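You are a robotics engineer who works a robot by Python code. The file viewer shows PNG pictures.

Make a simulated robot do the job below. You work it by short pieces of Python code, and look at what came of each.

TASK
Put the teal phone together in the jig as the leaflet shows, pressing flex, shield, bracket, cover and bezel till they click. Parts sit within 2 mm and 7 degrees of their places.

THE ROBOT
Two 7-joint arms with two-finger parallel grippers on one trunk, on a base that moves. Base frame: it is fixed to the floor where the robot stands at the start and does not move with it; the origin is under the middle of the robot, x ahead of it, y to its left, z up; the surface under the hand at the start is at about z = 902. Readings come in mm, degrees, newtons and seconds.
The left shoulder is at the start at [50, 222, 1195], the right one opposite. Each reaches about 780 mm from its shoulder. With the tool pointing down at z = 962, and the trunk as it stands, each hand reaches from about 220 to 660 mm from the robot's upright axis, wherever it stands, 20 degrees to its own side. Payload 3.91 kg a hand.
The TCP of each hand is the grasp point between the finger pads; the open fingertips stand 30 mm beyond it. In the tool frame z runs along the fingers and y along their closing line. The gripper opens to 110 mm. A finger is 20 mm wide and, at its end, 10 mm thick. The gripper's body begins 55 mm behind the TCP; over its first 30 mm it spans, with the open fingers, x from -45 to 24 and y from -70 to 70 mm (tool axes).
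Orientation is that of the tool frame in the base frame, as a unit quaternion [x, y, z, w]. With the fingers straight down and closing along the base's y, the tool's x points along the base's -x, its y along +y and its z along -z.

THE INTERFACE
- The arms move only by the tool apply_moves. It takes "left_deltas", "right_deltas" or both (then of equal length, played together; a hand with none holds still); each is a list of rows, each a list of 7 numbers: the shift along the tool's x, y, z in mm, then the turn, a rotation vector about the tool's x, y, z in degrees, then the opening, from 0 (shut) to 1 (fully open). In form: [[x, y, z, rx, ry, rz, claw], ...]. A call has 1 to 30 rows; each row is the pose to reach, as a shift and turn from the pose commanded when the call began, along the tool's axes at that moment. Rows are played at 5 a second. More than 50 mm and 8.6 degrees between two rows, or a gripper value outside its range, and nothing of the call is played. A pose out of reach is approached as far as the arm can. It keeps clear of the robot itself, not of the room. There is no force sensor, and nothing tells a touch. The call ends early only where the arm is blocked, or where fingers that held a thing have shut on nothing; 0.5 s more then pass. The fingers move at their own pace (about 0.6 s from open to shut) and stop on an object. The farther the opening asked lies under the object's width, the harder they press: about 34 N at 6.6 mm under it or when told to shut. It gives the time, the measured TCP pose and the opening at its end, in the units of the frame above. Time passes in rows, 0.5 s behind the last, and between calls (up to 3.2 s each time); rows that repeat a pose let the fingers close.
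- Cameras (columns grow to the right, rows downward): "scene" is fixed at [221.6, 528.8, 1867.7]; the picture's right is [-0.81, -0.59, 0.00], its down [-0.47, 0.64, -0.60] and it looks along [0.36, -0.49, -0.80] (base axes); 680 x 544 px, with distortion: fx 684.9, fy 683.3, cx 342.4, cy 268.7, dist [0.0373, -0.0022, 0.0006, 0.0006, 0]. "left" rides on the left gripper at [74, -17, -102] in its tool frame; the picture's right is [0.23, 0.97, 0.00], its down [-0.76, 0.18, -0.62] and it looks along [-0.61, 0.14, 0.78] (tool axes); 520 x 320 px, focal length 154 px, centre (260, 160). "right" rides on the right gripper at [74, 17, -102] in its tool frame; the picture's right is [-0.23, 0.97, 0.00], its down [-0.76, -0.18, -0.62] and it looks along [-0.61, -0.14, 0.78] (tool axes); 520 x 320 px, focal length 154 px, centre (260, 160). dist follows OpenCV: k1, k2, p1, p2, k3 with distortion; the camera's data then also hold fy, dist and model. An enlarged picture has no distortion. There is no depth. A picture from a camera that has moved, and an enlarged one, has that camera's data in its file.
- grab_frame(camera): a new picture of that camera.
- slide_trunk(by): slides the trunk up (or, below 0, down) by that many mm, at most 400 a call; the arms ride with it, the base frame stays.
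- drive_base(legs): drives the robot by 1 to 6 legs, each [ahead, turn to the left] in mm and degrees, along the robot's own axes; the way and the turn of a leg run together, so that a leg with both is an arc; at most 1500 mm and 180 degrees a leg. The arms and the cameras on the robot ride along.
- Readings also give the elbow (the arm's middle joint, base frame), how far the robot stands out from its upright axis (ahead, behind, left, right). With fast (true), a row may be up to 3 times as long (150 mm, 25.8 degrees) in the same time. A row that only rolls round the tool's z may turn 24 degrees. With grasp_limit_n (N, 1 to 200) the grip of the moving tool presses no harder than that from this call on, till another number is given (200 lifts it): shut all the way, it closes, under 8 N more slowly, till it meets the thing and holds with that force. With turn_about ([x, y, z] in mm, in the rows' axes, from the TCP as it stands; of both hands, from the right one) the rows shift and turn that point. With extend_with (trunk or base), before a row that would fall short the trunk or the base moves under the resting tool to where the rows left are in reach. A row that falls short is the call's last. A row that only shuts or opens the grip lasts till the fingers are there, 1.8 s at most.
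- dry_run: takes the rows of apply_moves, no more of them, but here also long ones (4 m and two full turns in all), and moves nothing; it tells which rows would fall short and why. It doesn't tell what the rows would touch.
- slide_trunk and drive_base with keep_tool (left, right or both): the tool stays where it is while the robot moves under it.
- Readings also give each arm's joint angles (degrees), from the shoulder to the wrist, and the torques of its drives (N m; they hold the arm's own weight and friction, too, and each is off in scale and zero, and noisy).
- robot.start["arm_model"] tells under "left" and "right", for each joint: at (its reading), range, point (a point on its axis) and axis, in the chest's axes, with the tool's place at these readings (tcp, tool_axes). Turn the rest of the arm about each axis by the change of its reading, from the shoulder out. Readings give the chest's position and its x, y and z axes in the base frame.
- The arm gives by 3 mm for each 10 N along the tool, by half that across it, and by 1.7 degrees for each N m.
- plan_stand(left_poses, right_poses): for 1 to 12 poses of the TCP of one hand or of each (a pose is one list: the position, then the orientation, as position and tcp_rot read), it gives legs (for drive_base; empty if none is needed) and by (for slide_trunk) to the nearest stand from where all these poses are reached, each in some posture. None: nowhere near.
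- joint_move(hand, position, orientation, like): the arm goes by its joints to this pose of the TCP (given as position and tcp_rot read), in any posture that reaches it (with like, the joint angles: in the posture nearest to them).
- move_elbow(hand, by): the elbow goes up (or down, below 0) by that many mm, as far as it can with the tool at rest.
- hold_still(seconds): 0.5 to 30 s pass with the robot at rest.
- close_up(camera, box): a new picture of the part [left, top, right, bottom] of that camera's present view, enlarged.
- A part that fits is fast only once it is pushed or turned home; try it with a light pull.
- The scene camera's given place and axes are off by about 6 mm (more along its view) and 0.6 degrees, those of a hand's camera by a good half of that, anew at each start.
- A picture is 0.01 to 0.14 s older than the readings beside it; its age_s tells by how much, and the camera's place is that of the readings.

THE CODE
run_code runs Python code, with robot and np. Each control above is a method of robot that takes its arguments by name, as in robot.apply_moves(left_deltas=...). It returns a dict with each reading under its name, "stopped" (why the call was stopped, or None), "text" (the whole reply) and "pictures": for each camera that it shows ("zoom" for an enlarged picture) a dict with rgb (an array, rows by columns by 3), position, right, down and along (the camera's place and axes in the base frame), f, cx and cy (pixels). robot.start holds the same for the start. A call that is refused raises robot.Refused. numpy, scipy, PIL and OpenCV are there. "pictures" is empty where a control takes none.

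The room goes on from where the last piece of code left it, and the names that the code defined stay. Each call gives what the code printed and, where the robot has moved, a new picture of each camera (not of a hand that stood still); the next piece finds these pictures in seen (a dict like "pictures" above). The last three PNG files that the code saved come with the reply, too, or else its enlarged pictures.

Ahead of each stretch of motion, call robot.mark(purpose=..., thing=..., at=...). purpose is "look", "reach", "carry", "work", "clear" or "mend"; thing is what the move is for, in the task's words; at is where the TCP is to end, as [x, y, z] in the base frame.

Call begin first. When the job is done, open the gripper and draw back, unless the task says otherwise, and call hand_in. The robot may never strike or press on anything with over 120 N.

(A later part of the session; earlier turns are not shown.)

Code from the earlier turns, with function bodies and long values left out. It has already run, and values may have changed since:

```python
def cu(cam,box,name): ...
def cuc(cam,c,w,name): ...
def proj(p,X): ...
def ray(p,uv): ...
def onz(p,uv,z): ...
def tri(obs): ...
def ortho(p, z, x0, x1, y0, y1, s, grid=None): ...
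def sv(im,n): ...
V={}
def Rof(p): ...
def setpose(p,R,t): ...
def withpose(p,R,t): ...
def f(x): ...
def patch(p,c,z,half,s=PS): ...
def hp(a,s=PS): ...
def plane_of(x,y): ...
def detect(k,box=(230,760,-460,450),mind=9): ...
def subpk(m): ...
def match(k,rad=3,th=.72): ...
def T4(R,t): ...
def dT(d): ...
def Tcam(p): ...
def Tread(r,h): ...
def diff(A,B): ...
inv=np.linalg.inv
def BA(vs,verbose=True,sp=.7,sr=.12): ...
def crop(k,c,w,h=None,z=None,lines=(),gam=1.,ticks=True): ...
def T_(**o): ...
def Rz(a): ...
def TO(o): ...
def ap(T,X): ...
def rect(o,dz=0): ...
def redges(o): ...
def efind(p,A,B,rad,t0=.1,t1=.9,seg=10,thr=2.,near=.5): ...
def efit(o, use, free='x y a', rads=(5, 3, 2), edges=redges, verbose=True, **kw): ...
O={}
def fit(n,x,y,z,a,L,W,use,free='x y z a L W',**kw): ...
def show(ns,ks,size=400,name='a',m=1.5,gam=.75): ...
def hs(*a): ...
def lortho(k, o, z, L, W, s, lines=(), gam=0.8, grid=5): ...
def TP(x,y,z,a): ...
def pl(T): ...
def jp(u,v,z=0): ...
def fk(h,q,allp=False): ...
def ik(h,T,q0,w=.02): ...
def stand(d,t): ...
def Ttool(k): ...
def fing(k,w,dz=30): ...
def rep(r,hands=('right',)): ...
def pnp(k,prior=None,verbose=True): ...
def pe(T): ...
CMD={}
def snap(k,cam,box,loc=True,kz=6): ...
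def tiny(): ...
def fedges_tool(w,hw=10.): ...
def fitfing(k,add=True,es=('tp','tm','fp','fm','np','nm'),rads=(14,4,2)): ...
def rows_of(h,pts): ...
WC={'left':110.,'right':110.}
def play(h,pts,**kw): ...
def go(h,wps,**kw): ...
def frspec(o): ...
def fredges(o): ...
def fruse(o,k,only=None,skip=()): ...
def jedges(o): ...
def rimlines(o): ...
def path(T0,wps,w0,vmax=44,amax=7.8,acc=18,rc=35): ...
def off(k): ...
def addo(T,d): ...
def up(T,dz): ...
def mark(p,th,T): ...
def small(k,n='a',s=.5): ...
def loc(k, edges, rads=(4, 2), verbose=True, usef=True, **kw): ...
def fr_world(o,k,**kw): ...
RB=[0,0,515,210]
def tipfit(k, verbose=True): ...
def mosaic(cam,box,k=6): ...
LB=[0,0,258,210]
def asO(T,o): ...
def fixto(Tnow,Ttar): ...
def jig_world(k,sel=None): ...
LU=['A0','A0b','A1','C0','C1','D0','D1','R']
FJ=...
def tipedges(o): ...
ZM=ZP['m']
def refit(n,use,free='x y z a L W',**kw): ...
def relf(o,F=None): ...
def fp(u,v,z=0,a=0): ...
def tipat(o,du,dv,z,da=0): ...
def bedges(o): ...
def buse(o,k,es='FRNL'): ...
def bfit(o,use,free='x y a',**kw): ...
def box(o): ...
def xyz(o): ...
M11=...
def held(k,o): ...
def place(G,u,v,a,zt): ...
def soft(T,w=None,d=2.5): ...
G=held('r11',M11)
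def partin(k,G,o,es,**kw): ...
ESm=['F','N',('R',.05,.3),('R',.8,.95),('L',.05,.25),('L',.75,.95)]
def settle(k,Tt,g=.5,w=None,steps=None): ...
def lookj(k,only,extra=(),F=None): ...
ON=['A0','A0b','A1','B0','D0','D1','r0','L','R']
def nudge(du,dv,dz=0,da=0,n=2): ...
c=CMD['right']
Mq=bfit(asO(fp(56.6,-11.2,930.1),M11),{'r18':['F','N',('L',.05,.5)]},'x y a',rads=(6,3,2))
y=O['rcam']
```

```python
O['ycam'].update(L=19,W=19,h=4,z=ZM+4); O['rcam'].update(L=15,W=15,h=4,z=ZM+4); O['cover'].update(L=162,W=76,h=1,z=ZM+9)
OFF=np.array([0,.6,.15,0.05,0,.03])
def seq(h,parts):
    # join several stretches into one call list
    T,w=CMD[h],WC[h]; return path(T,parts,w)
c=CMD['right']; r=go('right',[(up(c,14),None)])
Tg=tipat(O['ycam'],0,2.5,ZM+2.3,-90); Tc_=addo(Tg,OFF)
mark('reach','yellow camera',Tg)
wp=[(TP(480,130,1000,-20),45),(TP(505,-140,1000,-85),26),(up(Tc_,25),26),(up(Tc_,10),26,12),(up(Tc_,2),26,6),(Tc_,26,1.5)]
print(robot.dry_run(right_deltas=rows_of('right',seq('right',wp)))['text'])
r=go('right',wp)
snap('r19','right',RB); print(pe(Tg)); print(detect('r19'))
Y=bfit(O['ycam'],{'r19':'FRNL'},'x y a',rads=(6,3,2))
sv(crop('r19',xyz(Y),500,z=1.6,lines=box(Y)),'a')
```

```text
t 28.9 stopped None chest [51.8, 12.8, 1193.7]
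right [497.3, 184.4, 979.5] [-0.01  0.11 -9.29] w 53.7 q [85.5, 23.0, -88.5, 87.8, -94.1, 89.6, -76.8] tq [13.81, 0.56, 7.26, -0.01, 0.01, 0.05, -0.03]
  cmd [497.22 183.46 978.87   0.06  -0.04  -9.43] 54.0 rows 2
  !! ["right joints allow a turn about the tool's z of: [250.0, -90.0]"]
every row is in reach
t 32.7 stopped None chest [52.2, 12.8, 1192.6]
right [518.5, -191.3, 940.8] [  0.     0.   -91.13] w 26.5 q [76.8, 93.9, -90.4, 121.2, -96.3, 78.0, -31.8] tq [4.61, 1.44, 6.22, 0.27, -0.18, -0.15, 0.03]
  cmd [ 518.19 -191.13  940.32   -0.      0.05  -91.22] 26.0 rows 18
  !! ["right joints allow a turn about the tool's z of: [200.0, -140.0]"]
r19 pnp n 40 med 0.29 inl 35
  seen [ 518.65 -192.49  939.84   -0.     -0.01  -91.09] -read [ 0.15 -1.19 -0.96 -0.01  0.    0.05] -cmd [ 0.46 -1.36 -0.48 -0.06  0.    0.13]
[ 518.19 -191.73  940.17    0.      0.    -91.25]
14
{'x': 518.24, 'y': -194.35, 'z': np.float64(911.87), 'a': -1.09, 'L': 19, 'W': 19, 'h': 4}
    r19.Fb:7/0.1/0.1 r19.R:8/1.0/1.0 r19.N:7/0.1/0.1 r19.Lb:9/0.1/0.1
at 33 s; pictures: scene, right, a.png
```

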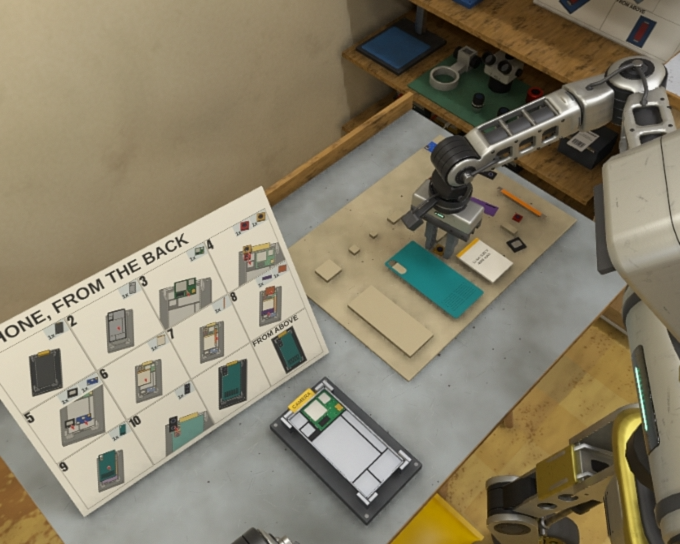

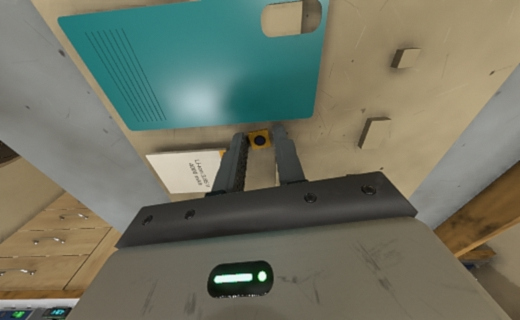

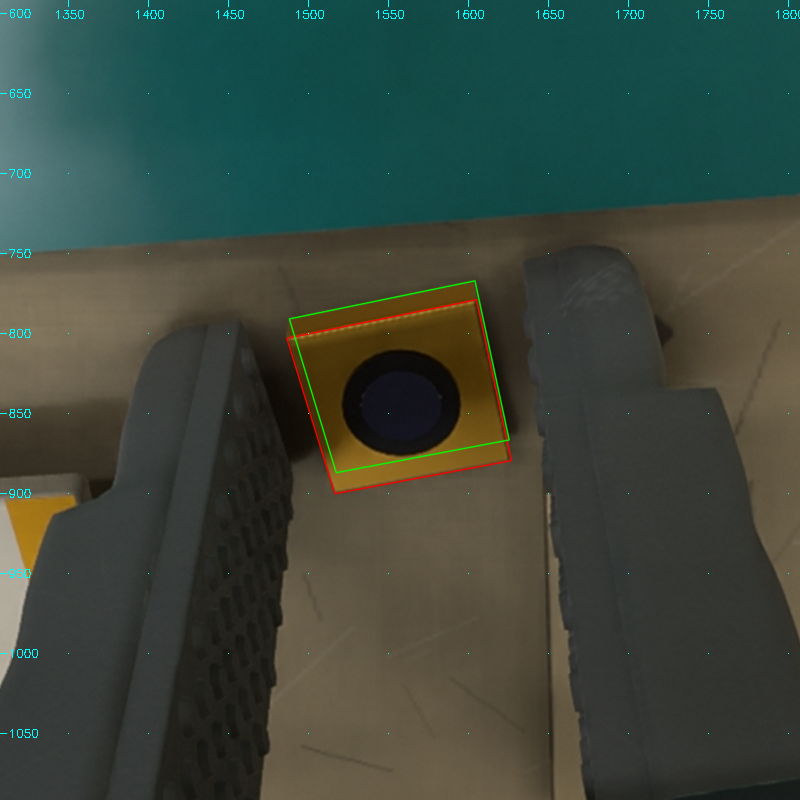

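```python
r=play('right',[(CMD['right'],0)],grasp_limit_n=8)
snap('r20','right',RB)
Y=bfit(Y,{'r20':'FRNL'},'x y a',rads=(6,3,2)); G=held('r20',Y)
SB=[262,366,438,536]
def lookside(n,only=LU,sonly=None):
    global FJ
    snap('l'+n,'left',LB,loc=False); match('l'+n,rad=5); pnp('l'+n,verbose=False); match('l'+n,rad=1.6); loc('l'+n,jig_world('',['NL','NR','FL','FR']),near=.9,verbose=False)
    snap('s'+n,'scene',SB); setpose(V['s'+n],Rof(V['s2']),V['s2']['position']); match('s'+n,rad=1.6); loc('s'+n,jig_world(''),near=.9,verbose=False)
    F=efit(FJ,{'l'+n:fruse(FJ,'l'+n,only=only),'s'+n:fruse(FJ,'s'+n,only=sonly or only)},'x y a',rads=(4,3,2),edges=fredges,near=.9)
    print('frame moved',relf(F)); FJ=F
lookside('20',LU+['B0','r0','r1','F'])
# the big chip as a marker of the board
ch=efit(asO(TO(M11)@T4(np.eye(3),[7,9,1]),dict(L=24,W=26)),{'r11':'FRNL'},'x y L W',rads=(8,4,2))
CH=inv(TO(M11))@TO(ch); print(CH[:3,3])
c2=efit(asO(fp(56.8,-11.4,930.1)@CH,ch),{'r18':'FRL','l20':'FR','s20':'FR'},'x y z a rx ry',rads=(5,3,2)); print(relf(c2))
sv(hs(crop('l20',fp(56,-5,931)[:3,3],420,gam=.7,lines=[rect(c2)]),crop('s20',fp(56,-5,931)[:3,3],300,gam=.7,lines=[rect(c2)])),'a')
```

```text
t 33.7 stopped None chest [52.2, 12.8, 1192.6]
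right [519.0, -190.9, 941.2] [  0.     0.   -91.13] w 18.3 q [76.8, 93.8, -90.2, 121.1, -96.3, 78.1, -31.8] tq [4.46, 1.83, 6.05, 0.47, -0.17, -0.15, 0.03]
  cmd [ 518.19 -191.13  940.32   -0.      0.05  -91.22] 0 rows 1
  !! ["right joints allow a turn about the tool's z of: [200.0, -140.0]"]
r20 pnp n 46 med 0.24 inl 39
  seen [ 519.08 -192.06  940.29   -0.01   -0.03  -91.08] -read [ 0.08 -1.16 -0.91 -0.03  0.01  0.06] -cmd [ 0.89 -0.92 -0.03 -0.08  0.01  0.14]
{'x': 519.1, 'y': -194.16, 'z': np.float64(911.87), 'a': -0.74, 'L': 19, 'W': 19, 'h': 4}
    r20.Fb:3/1.0/1.0 r20.R:8/0.1/0.1 r20.N:7/0.0/0.1 r20.Lb:8/0.0/0.0
in tip frame {'x': 2.09, 'y': 0.06, 'z': 1.58, 'a': 90.34, 'ry': -0.01, 'rx': 0.03}
{'x': 444.48, 'y': 203.28, 'z': 934.4, 'a': -9.72, 'L': 162, 'W': 76, 'hr': 3.2, 'hf': 5.3, 'A0': -52, 'A1': -50, 'B0': 32, 'B1': 34, 'C0': 6, 'C1': 8, 'D0': -25, 'D1': -23, 'E0': 14, 'E1': 16, 'Y': 59, 'r0': 41, 'r1': 57, 's0': 18, 's1': 34, 'ry': 0, 'rx': 0}
    l20.A0f:22/-0.0/0.0 l20.A0bf:11/0.1/0.1 l20.A1t:29/0.2/0.2 l20.B0f:23/-0.1/0.1 l20.C0t:10/0.2/0.2 l20.C1f:10/-0.5/0.5 l20.D0t:31/0.2/0.2 l20.D1f:31/-0.5/0.5 l20.r0t:5/0.1/0.1 l20.r1f:4/-0.2/0.2 l20.F:27/-0.6/0.6 l20.R:40/-0.5/0.5 s20.A0f:14/0.2/0.2 s20.A0bf:8/0.3/0.3 s20.A1t:20/0.0/0.1 s20.B0f:19/-0.0/0.0 s20.C0t:8/-0.2/0.2 s20.C1f:8/0.0/0.0 s20.D0t:29/-0.1/0.1 s20.D1f:29/0.1/0.1 s20.r0t:4/-0.1/0.1 s20.r1f:4/-0.1/0.1 s20.F:25/-0.3/0.3 s20.R:40/0.1/0.1
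frame moved {'x': 0.06, 'y': -0.29, 'z': 0.0, 'a': -0.07, 'ry': 0.0, 'rx': 0.0}
{'L': 25.02, 'W': 24.85, 'x': 660.24, 'y': -34.95, 'z': np.float64(917.83), 'a': np.float64(-9.46), 'ry': np.float64(0.0), 'rx': np.float64(0.0)}
    r11.F:10/0.0/0.1 r11.R:9/0.0/0.0 r11.N:12/-0.0/0.2 r11.L:9/0.0/0.1
[6.917 8.396 1.   ]
{'L': 25.02, 'W': 24.85, 'x': 506.06, 'y': 190.05, 'z': 931.51, 'a': -9.2, 'ry': -0.24, 'rx': 0.04}
    r18.F:10/-0.0/0.0 r18.R:9/1.5/1.5 r18.L:9/0.1/0.1 l20.F:8/-0.0/0.0 l20.R:5/-0.1/0.1 s20.F:7/0.0/0.0 s20.R:7/0.2/0.2
{'x': 62.92, 'y': -2.64, 'z': -2.89, 'a': 0.52, 'ry': -0.24, 'rx': 0.04}
at 34 s; pictures: scene, right, a.png
```

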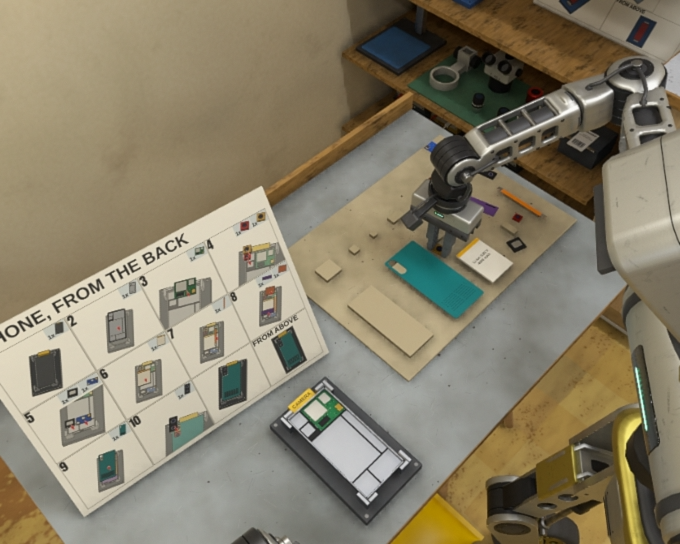

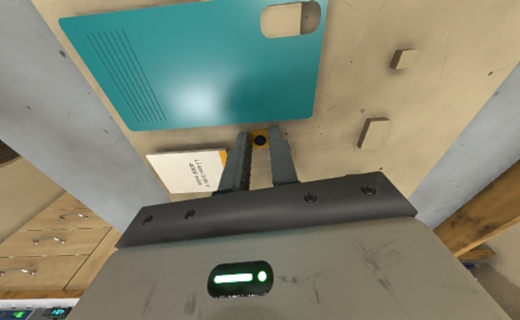

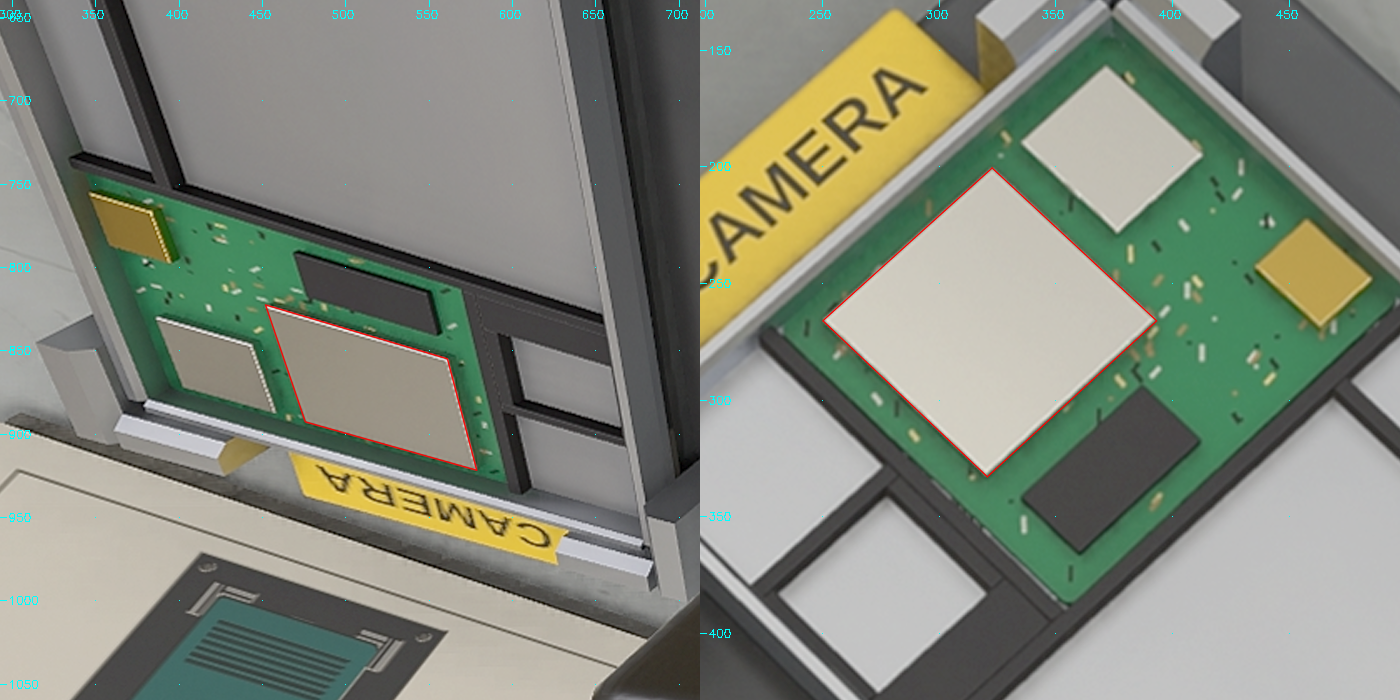

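```python
def land(T,w=None,h=25,hold=2): return [(up(T,h),w),(up(T,9),w,14),(up(T,2),w,6),(T,w,1.8)]
def goh(wp,hold=2,**kw):
    pts=seq('right',wp); pts+=[pts[-1]]*hold; return play('right',pts,**kw)
OJ=np.array([.1,.55,.1,.05,-.03,0])
Tp=place(G,69.15,26.15,0,938.6); Tc_=addo(Tp,OJ); c=CMD['right']
mark('carry','yellow camera',Tp)
r=goh([(up(c,35),None),(TP(490,-20,1000,-94),None),(TP(495,150,1000,-98),None)]+land(Tc_,h=22))
ON=['A0','A0b','A1','B0','C0','C1','D0','D1','L','R','N']
lookj('r21',ON); Y21=partin('r21',G,Y,'RNL')
sv(crop('r21',xyz(Y21),500,z=1.4,lines=box(Y21)[:1]),'a')
```

```text
t 37.4 stopped None chest [52.3, 13.8, 1190.8]
right [517.6, 219.5, 968.5] [  0.16   0.01 -99.98] w 18.3 q [85.0, 15.3, -89.0, 74.2, -94.8, 88.4, 7.9] tq [14.24, 0.47, 6.85, 0.41, -0.11, -0.04, 0.0]
  cmd [ 517.46  220.01  968.7     0.02    0.05 -100.05] 0.0 rows 18
  !! ["right joints allow a turn about the tool's z of: [160.0, -180.0]"]
r21 loc feat 27 0.12 edges -0.2 -0.1 -0.1 0.1 -0.0 0.0 -0.0 0.1 0.3 -0.1
  seen [517.72 219.28 967.94   0.2   -0.08 -99.91] -read [ 0.12 -0.22 -0.56 -0.1  -0.02  0.07] -cmd [ 0.26 -0.72 -0.76 -0.16 -0.15  0.14]
slip [ 0.02  0.02  0.    0.   -0.   -0.33] part {'x': 69.66, 'y': 26.03, 'z': 5.12, 'a': -0.18, 'ry': -0.2, 'rx': -0.05} tip z 937.94
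at 37 s; pictures: scene, right, a.png
```

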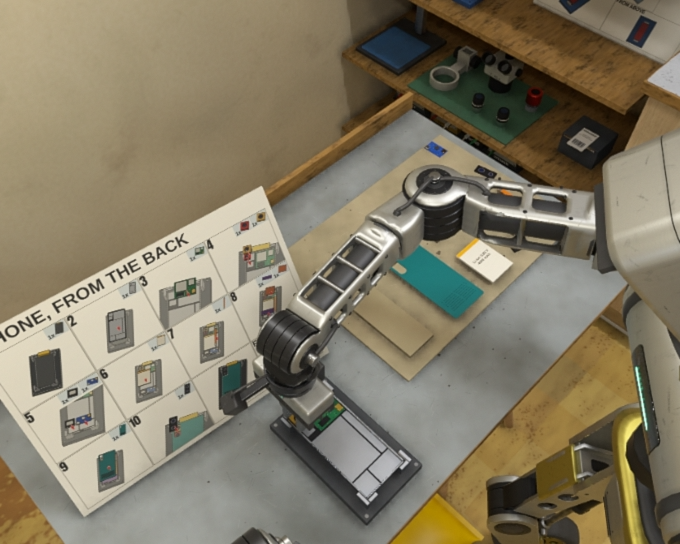

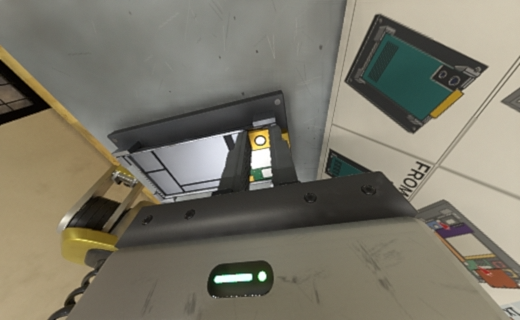

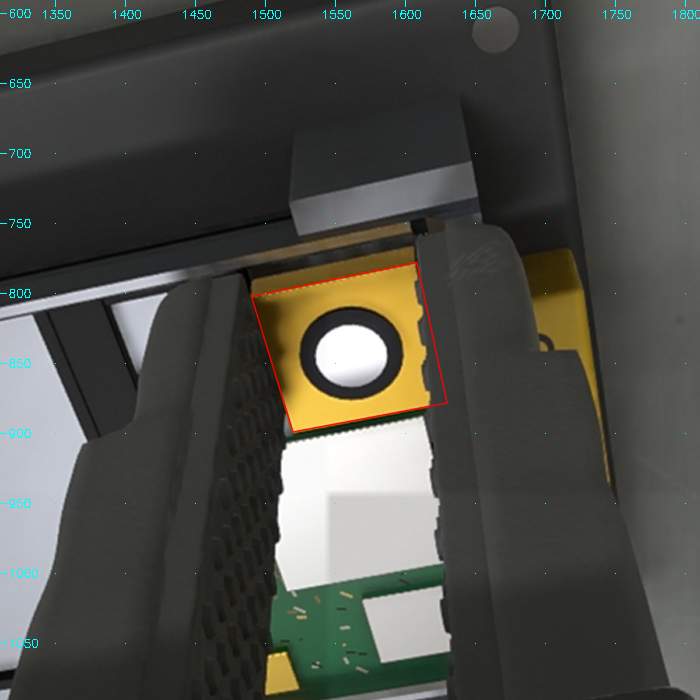

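```python
r=nudge(-.7,.1,.2)
lookj('r22',ON); Y22=partin('r22',G,Y,'RNL'); tiny()
```

```text
t 37.9 stopped None chest [52.2, 13.9, 1190.8]
right [516.3, 220.9, 969.1] [  0.24   0.1  -99.82] w 18.3 q [85.1, 15.3, -89.0, 74.5, -94.8, 88.5, 8.2] tq [14.64, 0.51, 6.83, 0.4, -0.07, 0.02, 0.04]
  cmd [ 516.79  220.22  968.9     0.02    0.05 -100.05] 0.0 rows 2
  !! ["right joints allow a turn about the tool's z of: [160.0, -180.0]"]
r22 loc feat 29 0.19 edges -0.2 -0.0 -0.1 0.1 -0.1 0.0 -0.0 0.1 0.3 -0.1
  seen [516.09 219.6  968.82   0.2   -0.11 -99.87] -read [-0.21 -1.3  -0.28 -0.21  0.07 -0.05] -cmd [-0.7  -0.63 -0.08 -0.2  -0.15  0.19]
slip [-0.07  0.01  0.   -0.    0.    0.53] part {'x': 67.91, 'y': 26.02, 'z': 6.0, 'a': 0.72, 'ry': -0.21, 'rx': -0.09} tip z 938.82
at 38 s; pictures: scene, z.png
```

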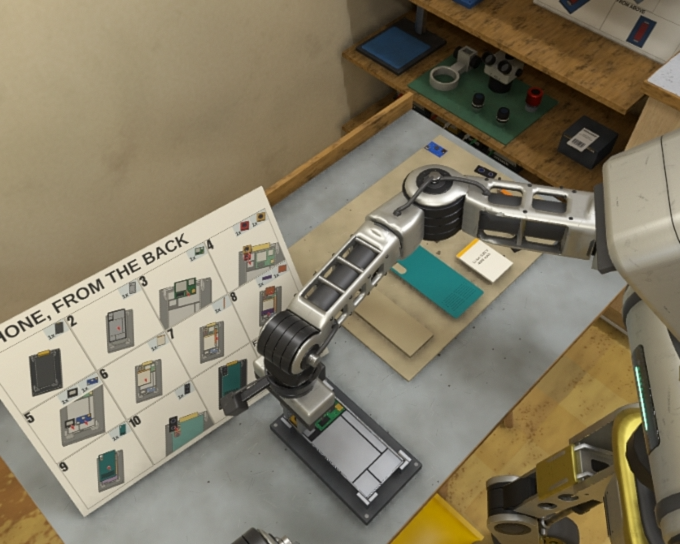

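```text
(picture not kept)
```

```python
r=nudge(1.22,.1,-.25)
lookj('r23',ON); Y23=partin('r23',G,Y,'RNL'); tiny()
```

```text
t 38.4 stopped None chest [52.3, 13.8, 1190.8]
right [517.1, 220.7, 970.1] [  0.16   0.01 -99.98] w 18.3 q [85.1, 15.4, -88.9, 74.3, -94.7, 88.5, 8.0] tq [14.46, 0.4, 6.79, 0.12, -0.06, -0.08, -0.04]
  cmd [ 518.01  220.11  968.65    0.02    0.05 -100.05] 0.0 rows 2
  !! ["right joints allow a turn about the tool's z of: [160.0, -180.0]"]
r23 loc feat 27 0.19 edges -0.2 -0.0 -0.1 0.2 -0.1 0.0 -0.0 0.1 0.3 -0.1
  seen [517.53 219.24 969.     0.19  -0.11 -99.94] -read [ 0.43 -1.46 -1.1  -0.12 -0.    0.04] -cmd [-0.48 -0.88  0.35 -0.19 -0.14  0.11]
slip [ 0.    0.02  0.   -0.   -0.   -0.03] part {'x': 69.45, 'y': 25.93, 'z': 6.19, 'a': 0.08, 'ry': -0.19, 'rx': -0.08} tip z 939.0
at 38 s; pictures: scene, z.png
```

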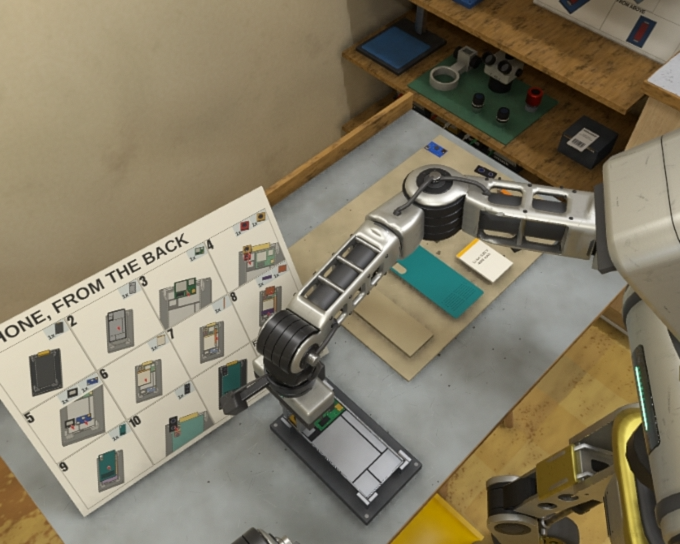

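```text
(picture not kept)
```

```python
c=CMD['right']; mark('clear','yellow camera',up(c,25))
r=play('right',[(c,25)])
lookj('r24',ON)
Yq=bfit(asO(fp(69.3,26,933.1),Y),{'r24':'FRN'},'x y a',rads=(6,3,2)); print(relf(Yq))
sv(crop('r24',xyz(Yq),260,z=3,lines=box(Yq)[:1]),'a')
```

```text
t 39.0 stopped None chest [52.3, 13.8, 1190.8]
right [517.2, 220.7, 970.2] [  0.16   0.01 -99.98] w 25.6 q [85.1, 15.4, -88.9, 74.2, -94.7, 88.5, 8.0] tq [14.25, 0.2, 6.71, 0.27, -0.13, -0.06, 0.01]
  cmd [ 518.01  220.11  968.65    0.02    0.05 -100.05] 25 rows 1
  !! ["right joints allow a turn about the tool's z of: [160.0, -180.0]"]
r24 loc feat 26 0.16 edges -0.2 -0.0 -0.1 0.1 -0.1 0.1 -0.0 0.2 0.3 -0.0
  seen [517.69 219.22 969.07   0.19  -0.09 -99.94] -read [ 0.49 -1.48 -1.13 -0.11 -0.01  0.03] -cmd [-0.32 -0.9   0.42 -0.17 -0.14  0.11]
{'x': 516.96, 'y': 217.6, 'z': np.float64(933.1), 'a': -9.47, 'L': 19, 'W': 19, 'h': 4, 'ry': np.float64(0.0), 'rx': np.float64(0.0)}
    r24.Fb:7/2.7/2.7 r24.R:8/-0.0/0.0 r24.N:7/0.0/0.0
{'x': 69.02, 'y': 26.35, 'z': -1.3, 'a': 0.24, 'ry': 0.0, 'rx': 0.0}
at 39 s; pictures: scene, right, a.png
```

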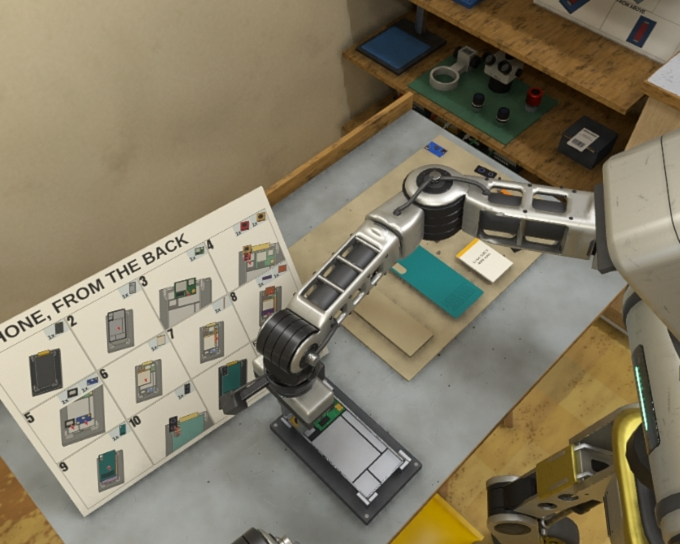

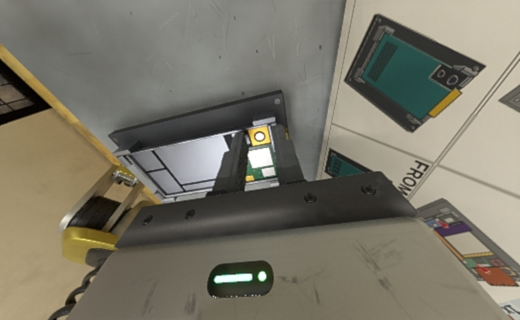

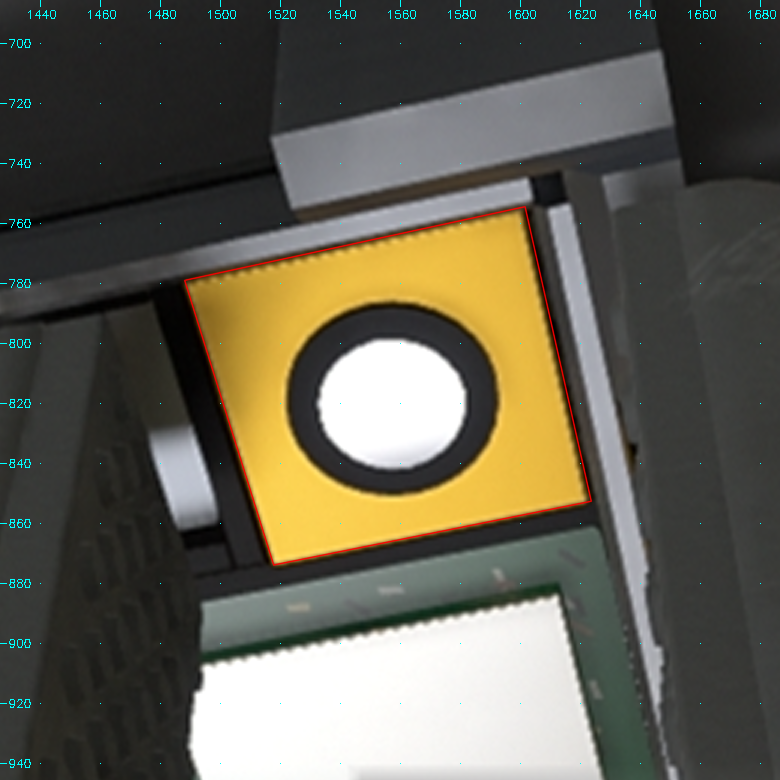

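```python
def arrive(wp,T,w=None,h=22,hold=2,last=2.6,**kw):
    pts=seq('right',wp+[(up(T,h),w),(up(T,10),w,16),(up(T,last),w,7)])
    # drop a last tiny step, then end with one clean step
    if len(pts)>1 and np.linalg.norm(pts[-2][0][:3,3]-pts[-1][0][:3,3])<2.2: del pts[-2]
    pts+=[(T,pts[-1][1])]*(1+hold)
    t=robot.dry_run(right_deltas=rows_of('right',pts))['text']
    if not t.startswith('every row'): print(t); raise SystemExit
    return play('right',pts,**kw)
c=CMD['right']; r=go('right',[(up(c,12),None)])
OM=np.array([-.6,.9,.1,.05,0,-.1])
Tg=tipat(O['rcam'],0,0,ZM+2.5,-90); mark('reach','red camera',Tg)
r=arrive([(TP(495,150,1000,-98),23),(TP(500,-150,1005,-94),23),(TP(460,-300,995,-91),23)],addo(Tg,OM))
snap('r25','right',RB); print(pe(Tg)); print(detect('r25'))
R_=bfit(O['rcam'],{'r25':'FRNL'},'x y a',rads=(6,3,2))
sv(crop('r25',xyz(R_),400,z=1.6,lines=box(R_)),'a')
```

```text
t 39.9 stopped None chest [52.3, 13.8, 1190.8]
right [519.6, 218.4, 980.4] [  0.16   0.01 -99.98] w 25.6 q [86.1, 15.5, -88.4, 74.6, -94.0, 89.6, 8.0] tq [14.34, -0.1, 6.67, 0.03, -0.07, 0.02, -0.02]
  cmd [ 518.01  220.11  980.65    0.02    0.05 -100.05] 25.0 rows 2
  !! ["right joints allow a turn about the tool's z of: [160.0, -180.0]"]
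t 44.2 stopped None chest [52.6, 13.0, 1196.0]
right [440.4, -342.1, 941.8] [ -0.08   0.24 -90.  ] w 22.9 q [82.9, 126.5, -100.7, 124.6, -95.8, 74.0, -62.3] tq [-1.15, 0.96, 5.7, 0.15, -0.12, -0.16, -0.03]
  cmd [ 440.12 -342.21  940.47   -0.      0.05  -90.05] 23.0 rows 21
  !! ["right joints allow a turn about the tool's z of: [230.0, -110.0]"]
r25 pnp n 32 med 0.19 inl 32
  seen [ 440.41 -342.81  941.02   -0.04    0.15  -89.98] -read [ 0.01 -0.71 -0.78 -0.09 -0.04  0.02] -cmd [ 0.29 -0.6   0.55  0.1   0.04  0.08]
[ 440.72 -343.11  940.37    0.      0.    -89.95]
63
{'x': 439.82, 'y': -343.13, 'z': np.float64(911.87), 'a': -4.87, 'L': 15, 'W': 15, 'h': 4}
    r25.Fb:1/-0.1/0.1 r25.N:3/-0.8/0.8
at 44 s; pictures: scene, right, a.png
```

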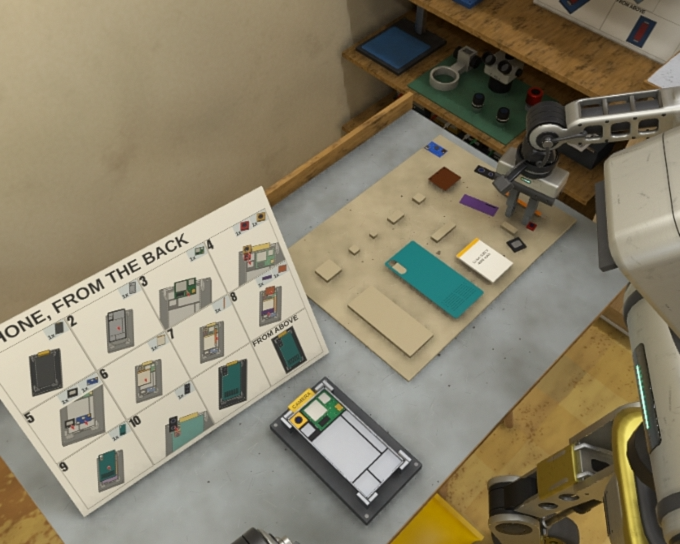

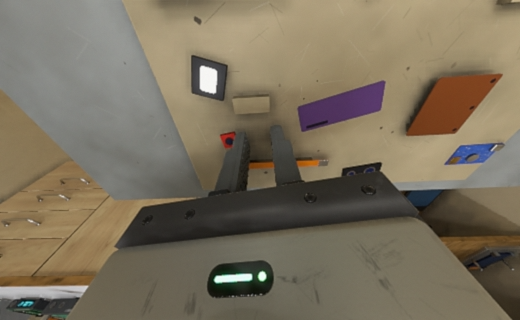

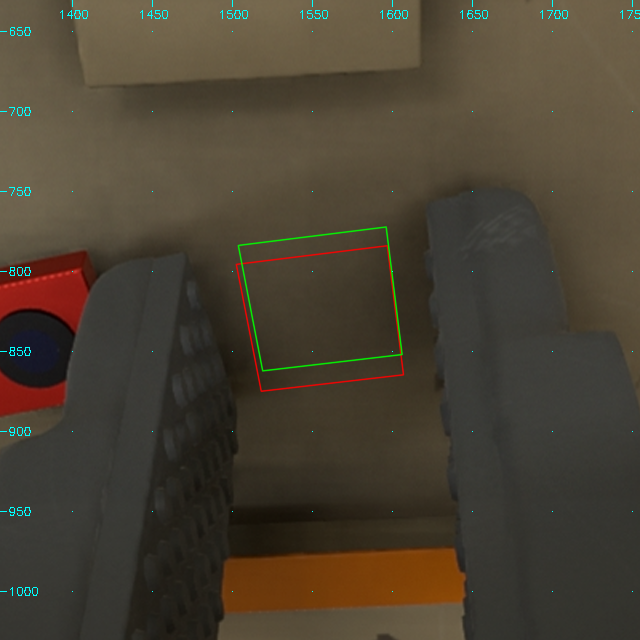

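```python
snap('s25','scene',[410,130,590,300]); setpose(V['s25'],Rof(V['s1']),V['s1']['position']); match('s25',rad=2); pnp('s25')
c0=onz(V['r25'],(1374,848),ZM+5); print(c0)
R2=bfit({**O['rcam'],'x':c0[0],'y':c0[1]},{'r25':['N','L',('R',.5,.9)]},'x y a',rads=(8,4,2))
O['brk']=bfit({**O['brk'],'h':.8,'L':70,'W':26},{'r25':'FRNL','r1':'FRNL','l0':'FRNL'},'x y z a L W h',rads=(5,3,2))
O['spk']=bfit(O['spk'],{'r25':'FRNL','r2':'FRNL','r0':'FRNL'},'x y z a L W h',rads=(5,3,2))
O['shield']=bfit({**O['shield'],'h':.5},{'r25':'FRNL','r1':'FRNL','s1':'FRNL'},'x y z a L W',rads=(5,3,2))
O['sub']=bfit({**O['sub'],'h':1,'z':ZM+1,'y':O['sub']['y']+.7,'L':41,'W':26},{'r25':'FRNL','r1':'FRNL','s1':'FRNL'},'x y z a L W',rads=(6,3,2))
pts=path(TP(518,220,980.6,-100),[(TP(495,150,1000,-98),23),(TP(500,-150,1005,-94),23),(TP(460,-300,995,-91),23),(up(CMD['right'],22),None),(up(CMD['right'],10),None,16),(up(CMD['right'],2.6),None,7)],25)
print([pe(T)[:3].round().tolist() for T,w in pts[-9:]])
sv(crop('r25',(1750,700),1500,800,z=1,lines=[rect(R2),rect(O['flex']),rect(O['brk']),rect(O['spk'])]),'a')
sv(crop('s25',xyz(R2),400,z=2,lines=[rect(R2)]),'b')
```

```text
s25 pnp n 50 med 0.15 inl 47
[ 410.306 -339.138  912.87 ]
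{'x': 410.53, 'y': -339.66, 'z': np.float64(911.87), 'a': 0.08, 'L': 15, 'W': 15, 'h': 4}
    r25.N:6/-0.0/0.0 r25.Lb:6/0.0/0.0 r25.R:3/0.9/0.9
{'x': 514.41, 'y': -331.24, 'z': 908.68, 'a': 5.16, 'L': 69.96, 'W': 26.04, 'h': 0.72}
    r25.F:14/-0.0/0.0 r25.R:37/-0.0/0.0 r25.Nb:11/-0.0/0.1 r25.Lb:40/-0.0/0.0 r1.F:5/0.2/0.2 r1.R:18/0.1/0.1 r1.Nb:6/0.1/0.1 r1.Lb:18/0.0/0.0 l0.F:5/0.1/0.1 l0.R:20/0.0/0.0 l0.Nb:6/0.0/0.1 l0.Lb:19/-0.0/0.0
{'x': 412.9, 'y': -284.53, 'z': 911.92, 'a': -27.17, 'L': 25.21, 'W': 26.15, 'h': 3.87}
    r25.Fb:15/0.0/0.0 r25.R:14/-0.0/0.0 r25.N:17/-0.0/0.1 r25.Lb:16/0.0/0.0 r2.F:8/-0.2/0.2 r2.R:9/1.0/1.0 r2.Nb:9/-0.1/0.1 r2.Lb:9/-0.0/0.0 r0.F:4/-0.3/0.3 r0.Rb:4/-0.0/0.0 r0.Nb:4/0.4/0.4 r0.L:4/-0.6/0.6
{'x': 598.61, 'y': -347.2, 'z': 916.73, 'a': -9.28, 'L': 44.41, 'W': 49.02, 'h': 0.5}
    r25.F:35/-0.0/0.0 r25.R:22/-0.0/0.1 r25.Nb:30/-0.0/0.0 r25.Lb:29/0.1/0.1 r1.F:11/0.1/0.1 r1.R:8/0.1/0.1 r1.Nb:12/0.1/0.1 r1.Lb:7/-0.4/0.4 s1.F:8/0.1/1.2 s1.R:6/1.0/2.0 s1.Nb:3/0.6/0.7 s1.Lb:4/0.2/1.0
{'x': 657.6, 'y': -414.07, 'z': 909.01, 'a': -7.88, 'L': 40.81, 'W': 25.91, 'h': 1}
    r25.F:10/-0.0/0.0 r25.R:17/0.0/0.0 r25.Nb:11/0.0/0.0 r25.Lb:19/-0.0/0.0 r1.F:5/0.0/0.1 r1.R:6/0.0/0.0 r1.Nb:5/0.1/0.1 r1.Lb:6/0.1/0.1 s1.F:2/0.5/0.5 s1.Nb:2/-1.8/1.8 s1.Lb:3/-0.4/1.9
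[[498.0, -148.0, 1004.0], [489.0, -190.0, 1002.0], [478.0, -231.0, 1000.0], [467.0, -273.0, 997.0], [455.0, -310.0, 987.0], [445.0, -332.0, 970.0], [440.0, -342.0, 957.0], [440.0, -342.0, 948.0], [440.0, -342.0, 943.0]]
at 44 s; pictures: a.png, b.png
```

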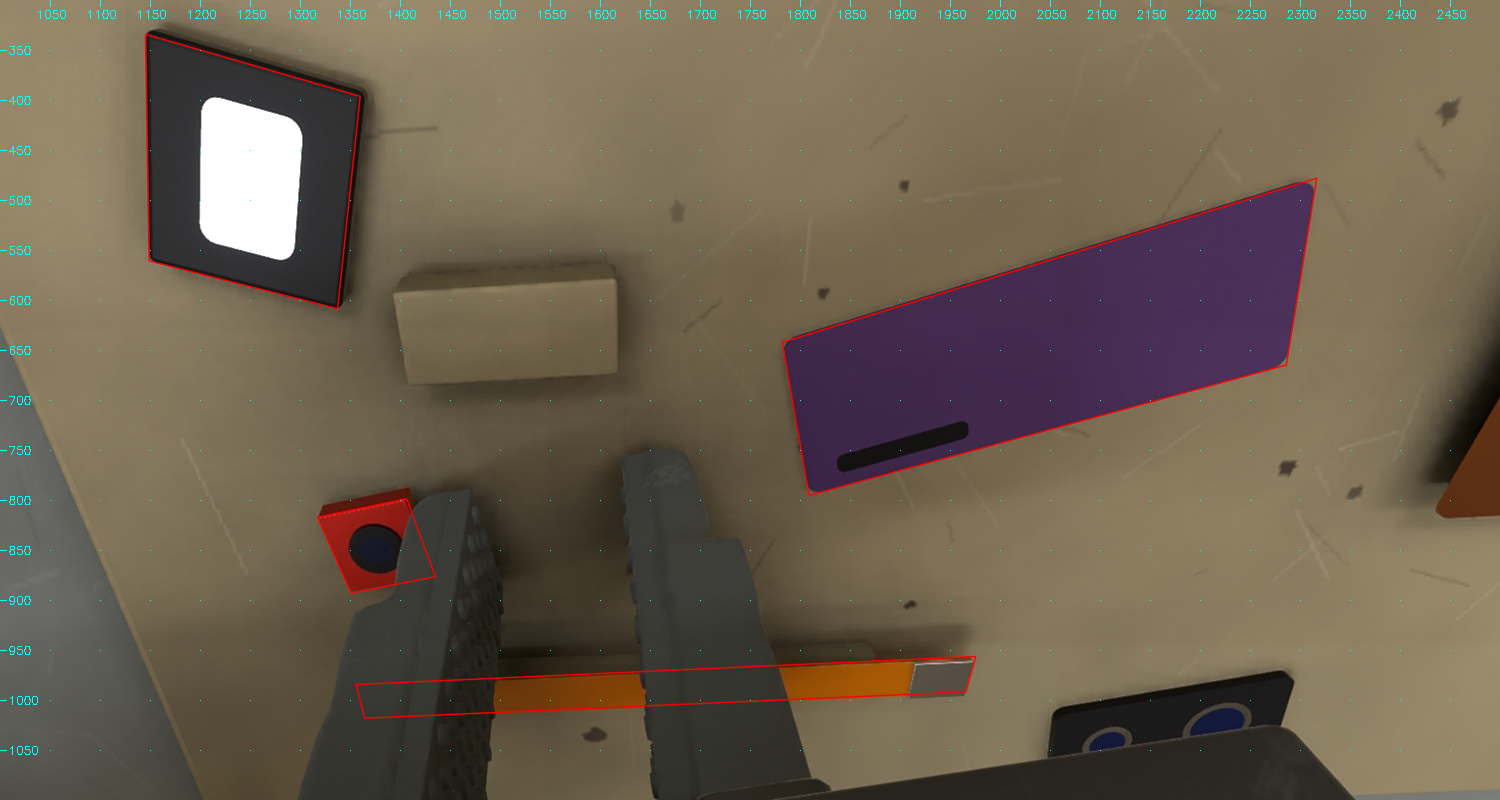

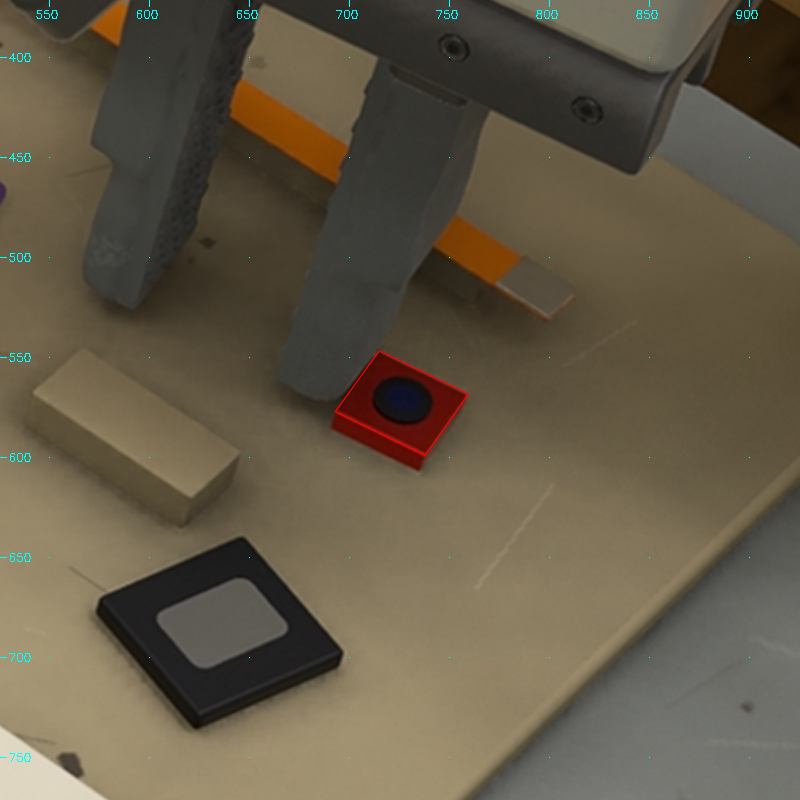

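```python
O['rcam']=R2; c=CMD['right']
OM=np.array([-.4,.7,-.1,.0,0,-.1])
Tg=tipat(O['rcam'],0,0,ZM+2.4,-90); mark('mend','red camera',Tg); Tc_=addo(Tg,OM)
pts=seq('right',[(addo(c,np.array([1,0,13,0,0,0])),None),(up(Tc_,14),None),(up(Tc_,6),None)])
print([pe(T)[:3].round(1).tolist() for T,w in pts])
r=play('right',pts)
snap('r26','right',RB); print(pe(Tg))
R_=bfit(O['rcam'],{'r26':'FRNL'},'x y a',rads=(6,3,2))
sv(crop('r26',xyz(R_),400,z=1.2,lines=box(R_)),'a')
```

```text
[[440.7, -342.2, 947.8], [424.0, -340.4, 953.9], [410.2, -339.0, 951.3], [410.1, -339.0, 946.2]]
t 45.4 stopped None chest [52.5, 13.3, 1193.8]
right [410.2, -340.3, 945.3] [ -0.08   0.24 -90.  ] w 22.9 q [82.7, 132.6, -100.7, 130.5, -96.6, 74.5, -62.6] tq [-2.26, 0.73, 5.53, 0.26, -0.11, -0.13, 0.05]
  cmd [ 410.13 -338.96  946.17    0.      0.    -90.02] 23.0 rows 4
  !! ["right joints allow a turn about the tool's z of: [240.0, -110.0]"]
r26 pnp n 32 med 0.23 inl 29
  seen [ 409.81 -340.06  945.54   -0.04    0.13  -89.98] -read [-0.39  0.24  0.24 -0.11 -0.04  0.02] -cmd [-0.32 -1.1  -0.63  0.13  0.04  0.04]
[ 410.53 -339.66  940.27    0.      0.    -89.92]
{'x': 410.53, 'y': -339.66, 'z': np.float64(911.87), 'a': 0.19, 'L': 15, 'W': 15, 'h': 4}
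    r26.Fb:6/0.9/1.0 r26.R:6/1.2/1.2 r26.N:6/-0.0/0.0 r26.Lb:6/0.1/0.1
at 45 s; pictures: scene, right, a.png
```

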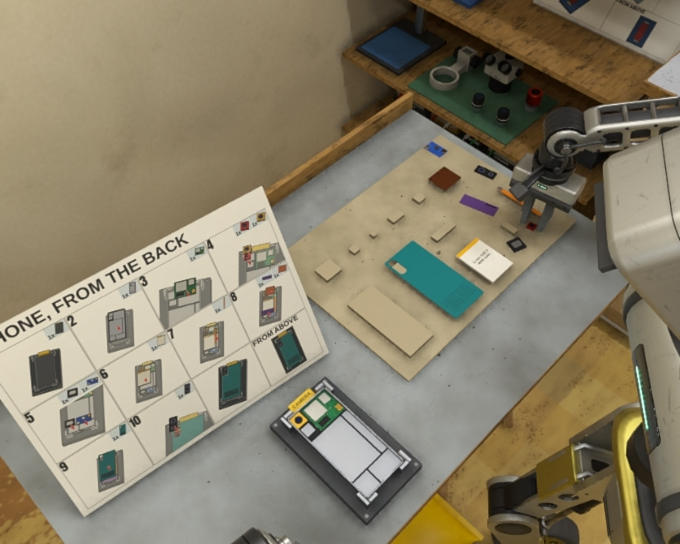

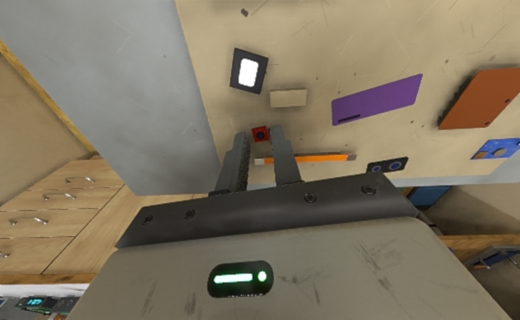

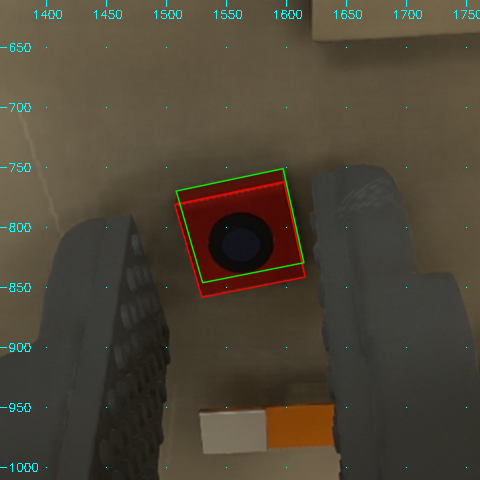

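```python
mark('reach','red camera',Tg)
r=play('right',[(up(Tc_,2.7),23),(Tc_,19.5),(Tc_,19.5)])
snap('r27','right',RB); zt=Ttool('r27')[2,3]-30; print('tip above mat',zt-ZM)
R_=bfit(O['rcam'],{'r27':'FRNL'},'x y a',rads=(6,3,2))
if zt-ZM<2.9 and np.hypot(R_['x']-R2['x'],R_['y']-R2['y'])<.3:
    r=play('right',[(CMD['right'],0)],grasp_limit_n=6)
    snap('r28','right',RB); R_=bfit(R_,{'r28':'RNL'},'x y a',rads=(6,3,2)); G=held('r28',R_)
    lookside('28',LU+['B0','r0','r1','F'])
    Yq=bfit(Yq,{'r24':'RN','l28':'FR','s28':'FR'},'x y z a rx ry',rads=(4,3,2)); print(relf(Yq))
    sv(hs(crop('r28',xyz(R_),250,z=2,lines=box(R_)),crop('l28',fp(62,20,931)[:3,3],200,z=2.5,gam=.7),crop('s28',fp(62,20,931)[:3,3],200,z=2.5,gam=.7)),'a')
else: tiny()
```

```text
t 46.1 stopped None chest [52.5, 13.3, 1193.8]
right [410.1, -337.4, 938.9] [ -0.16   0.16 -89.84] w 19.5 q [82.5, 132.2, -102.0, 130.4, -97.5, 73.4, -62.2] tq [-2.24, 0.96, 5.5, 0.51, -0.16, -0.07, 0.04]
  cmd [ 410.13 -338.96  940.17    0.      0.    -90.02] 19.5 rows 3
  !! ["right joints allow a turn about the tool's z of: [240.0, -110.0]"]
r27 pnp n 31 med 0.26 inl 29
  seen [ 409.4  -339.25  939.73   -0.08    0.15  -89.96] -read [-0.7  -1.85  0.83 -0.01 -0.08 -0.13] -cmd [-0.74 -0.29 -0.44  0.15  0.08  0.06]
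tip above mat 1.8558124235274818
{'x': 410.55, 'y': -339.67, 'z': np.float64(911.87), 'a': 0.22, 'L': 15, 'W': 15, 'h': 4}
    r27.Fb:6/-0.0/1.5 r27.R:6/1.1/1.1 r27.N:6/-0.0/0.1 r27.Lb:7/0.1/0.1
t 46.9 stopped None chest [52.5, 13.3, 1193.8]
right [410.0, -337.3, 939.0] [ -0.08   0.24 -89.84] w 14.5 q [82.5, 132.2, -102.0, 130.4, -97.5, 73.4, -62.2] tq [-1.74, 1.1, 5.62, 0.37, -0.08, -0.04, 0.01]
  cmd [ 410.13 -338.96  940.17    0.      0.    -90.02] 0 rows 1
  !! ["right joints allow a turn about the tool's z of: [240.0, -110.0]"]
r28 pnp n 29 med 0.27 inl 29
  seen [ 409.27 -339.08  939.85   -0.07    0.15  -89.94] -read [-0.73 -1.78  0.85 -0.1  -0.01 -0.1 ] -cmd [-0.86 -0.11 -0.32  0.15  0.07  0.08]
{'x': 410.64, 'y': -339.74, 'z': np.float64(911.87), 'a': 0.23, 'L': 15, 'W': 15, 'h': 4}
    r28.R:5/1.1/1.1 r28.N:2/-0.8/0.8 r28.Lb:7/0.1/0.1
in tip frame {'x': 0.73, 'y': 1.4, 'z': 2.02, 'a': 90.17, 'ry': -0.07, 'rx': -0.15}
{'x': 444.49, 'y': 203.28, 'z': 934.4, 'a': -9.72, 'L': 162, 'W': 76, 'hr': 3.2, 'hf': 5.3, 'A0': -52, 'A1': -50, 'B0': 32, 'B1': 34, 'C0': 6, 'C1': 8, 'D0': -25, 'D1': -23, 'E0': 14, 'E1': 16, 'Y': 59, 'r0': 41, 'r1': 57, 's0': 18, 's1': 34, 'ry': 0, 'rx': 0}
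    l28.A0f:22/-0.0/0.0 l28.A0bf:11/0.1/0.1 l28.A1t:29/0.2/0.2 l28.B0f:22/-0.2/0.2 l28.C0t:10/0.2/0.2 l28.C1f:10/-0.5/0.5 l28.D0t:31/0.2/0.2 l28.D1f:31/-0.5/0.5 l28.r0t:5/0.1/0.1 l28.r1f:4/-0.2/0.2 l28.F:27/-0.6/0.6 l28.R:40/-0.5/0.5 s28.A0f:14/0.2/0.2 s28.A0bf:8/0.3/0.3 s28.A1t:20/0.0/0.0 s28.B0f:19/-0.0/0.0 s28.C0t:8/-0.2/0.2 s28.C1f:8/0.0/0.0 s28.D0t:29/-0.1/0.1 s28.D1f:29/0.1/0.1 s28.r0t:4/-0.1/0.1 s28.r1f:4/-0.1/0.1 s28.F:25/-0.3/0.3 s28.R:40/0.1/0.1
frame moved {'x': 0.0, 'y': 0.0, 'z': 0.0, 'a': -0.0, 'ry': 0.0, 'rx': 0.0}
{'x': 517.03, 'y': 217.49, 'z': 933.41, 'a': -9.87, 'L': 19, 'W': 19, 'h': 4, 'ry': 0.54, 'rx': 2.74}
    r24.R:8/0.0/0.0 r24.N:7/0.0/0.1 l28.F:5/-0.7/0.7 l28.R:3/-0.0/0.0 s28.F:5/1.6/1.6 s28.R:5/-0.1/0.1
{'x': 69.1, 'y': 26.24, 'z': -0.99, 'a': -0.14, 'ry': 0.54, 'rx': 2.74}
at 47 s; pictures: scene, right, a.png
```

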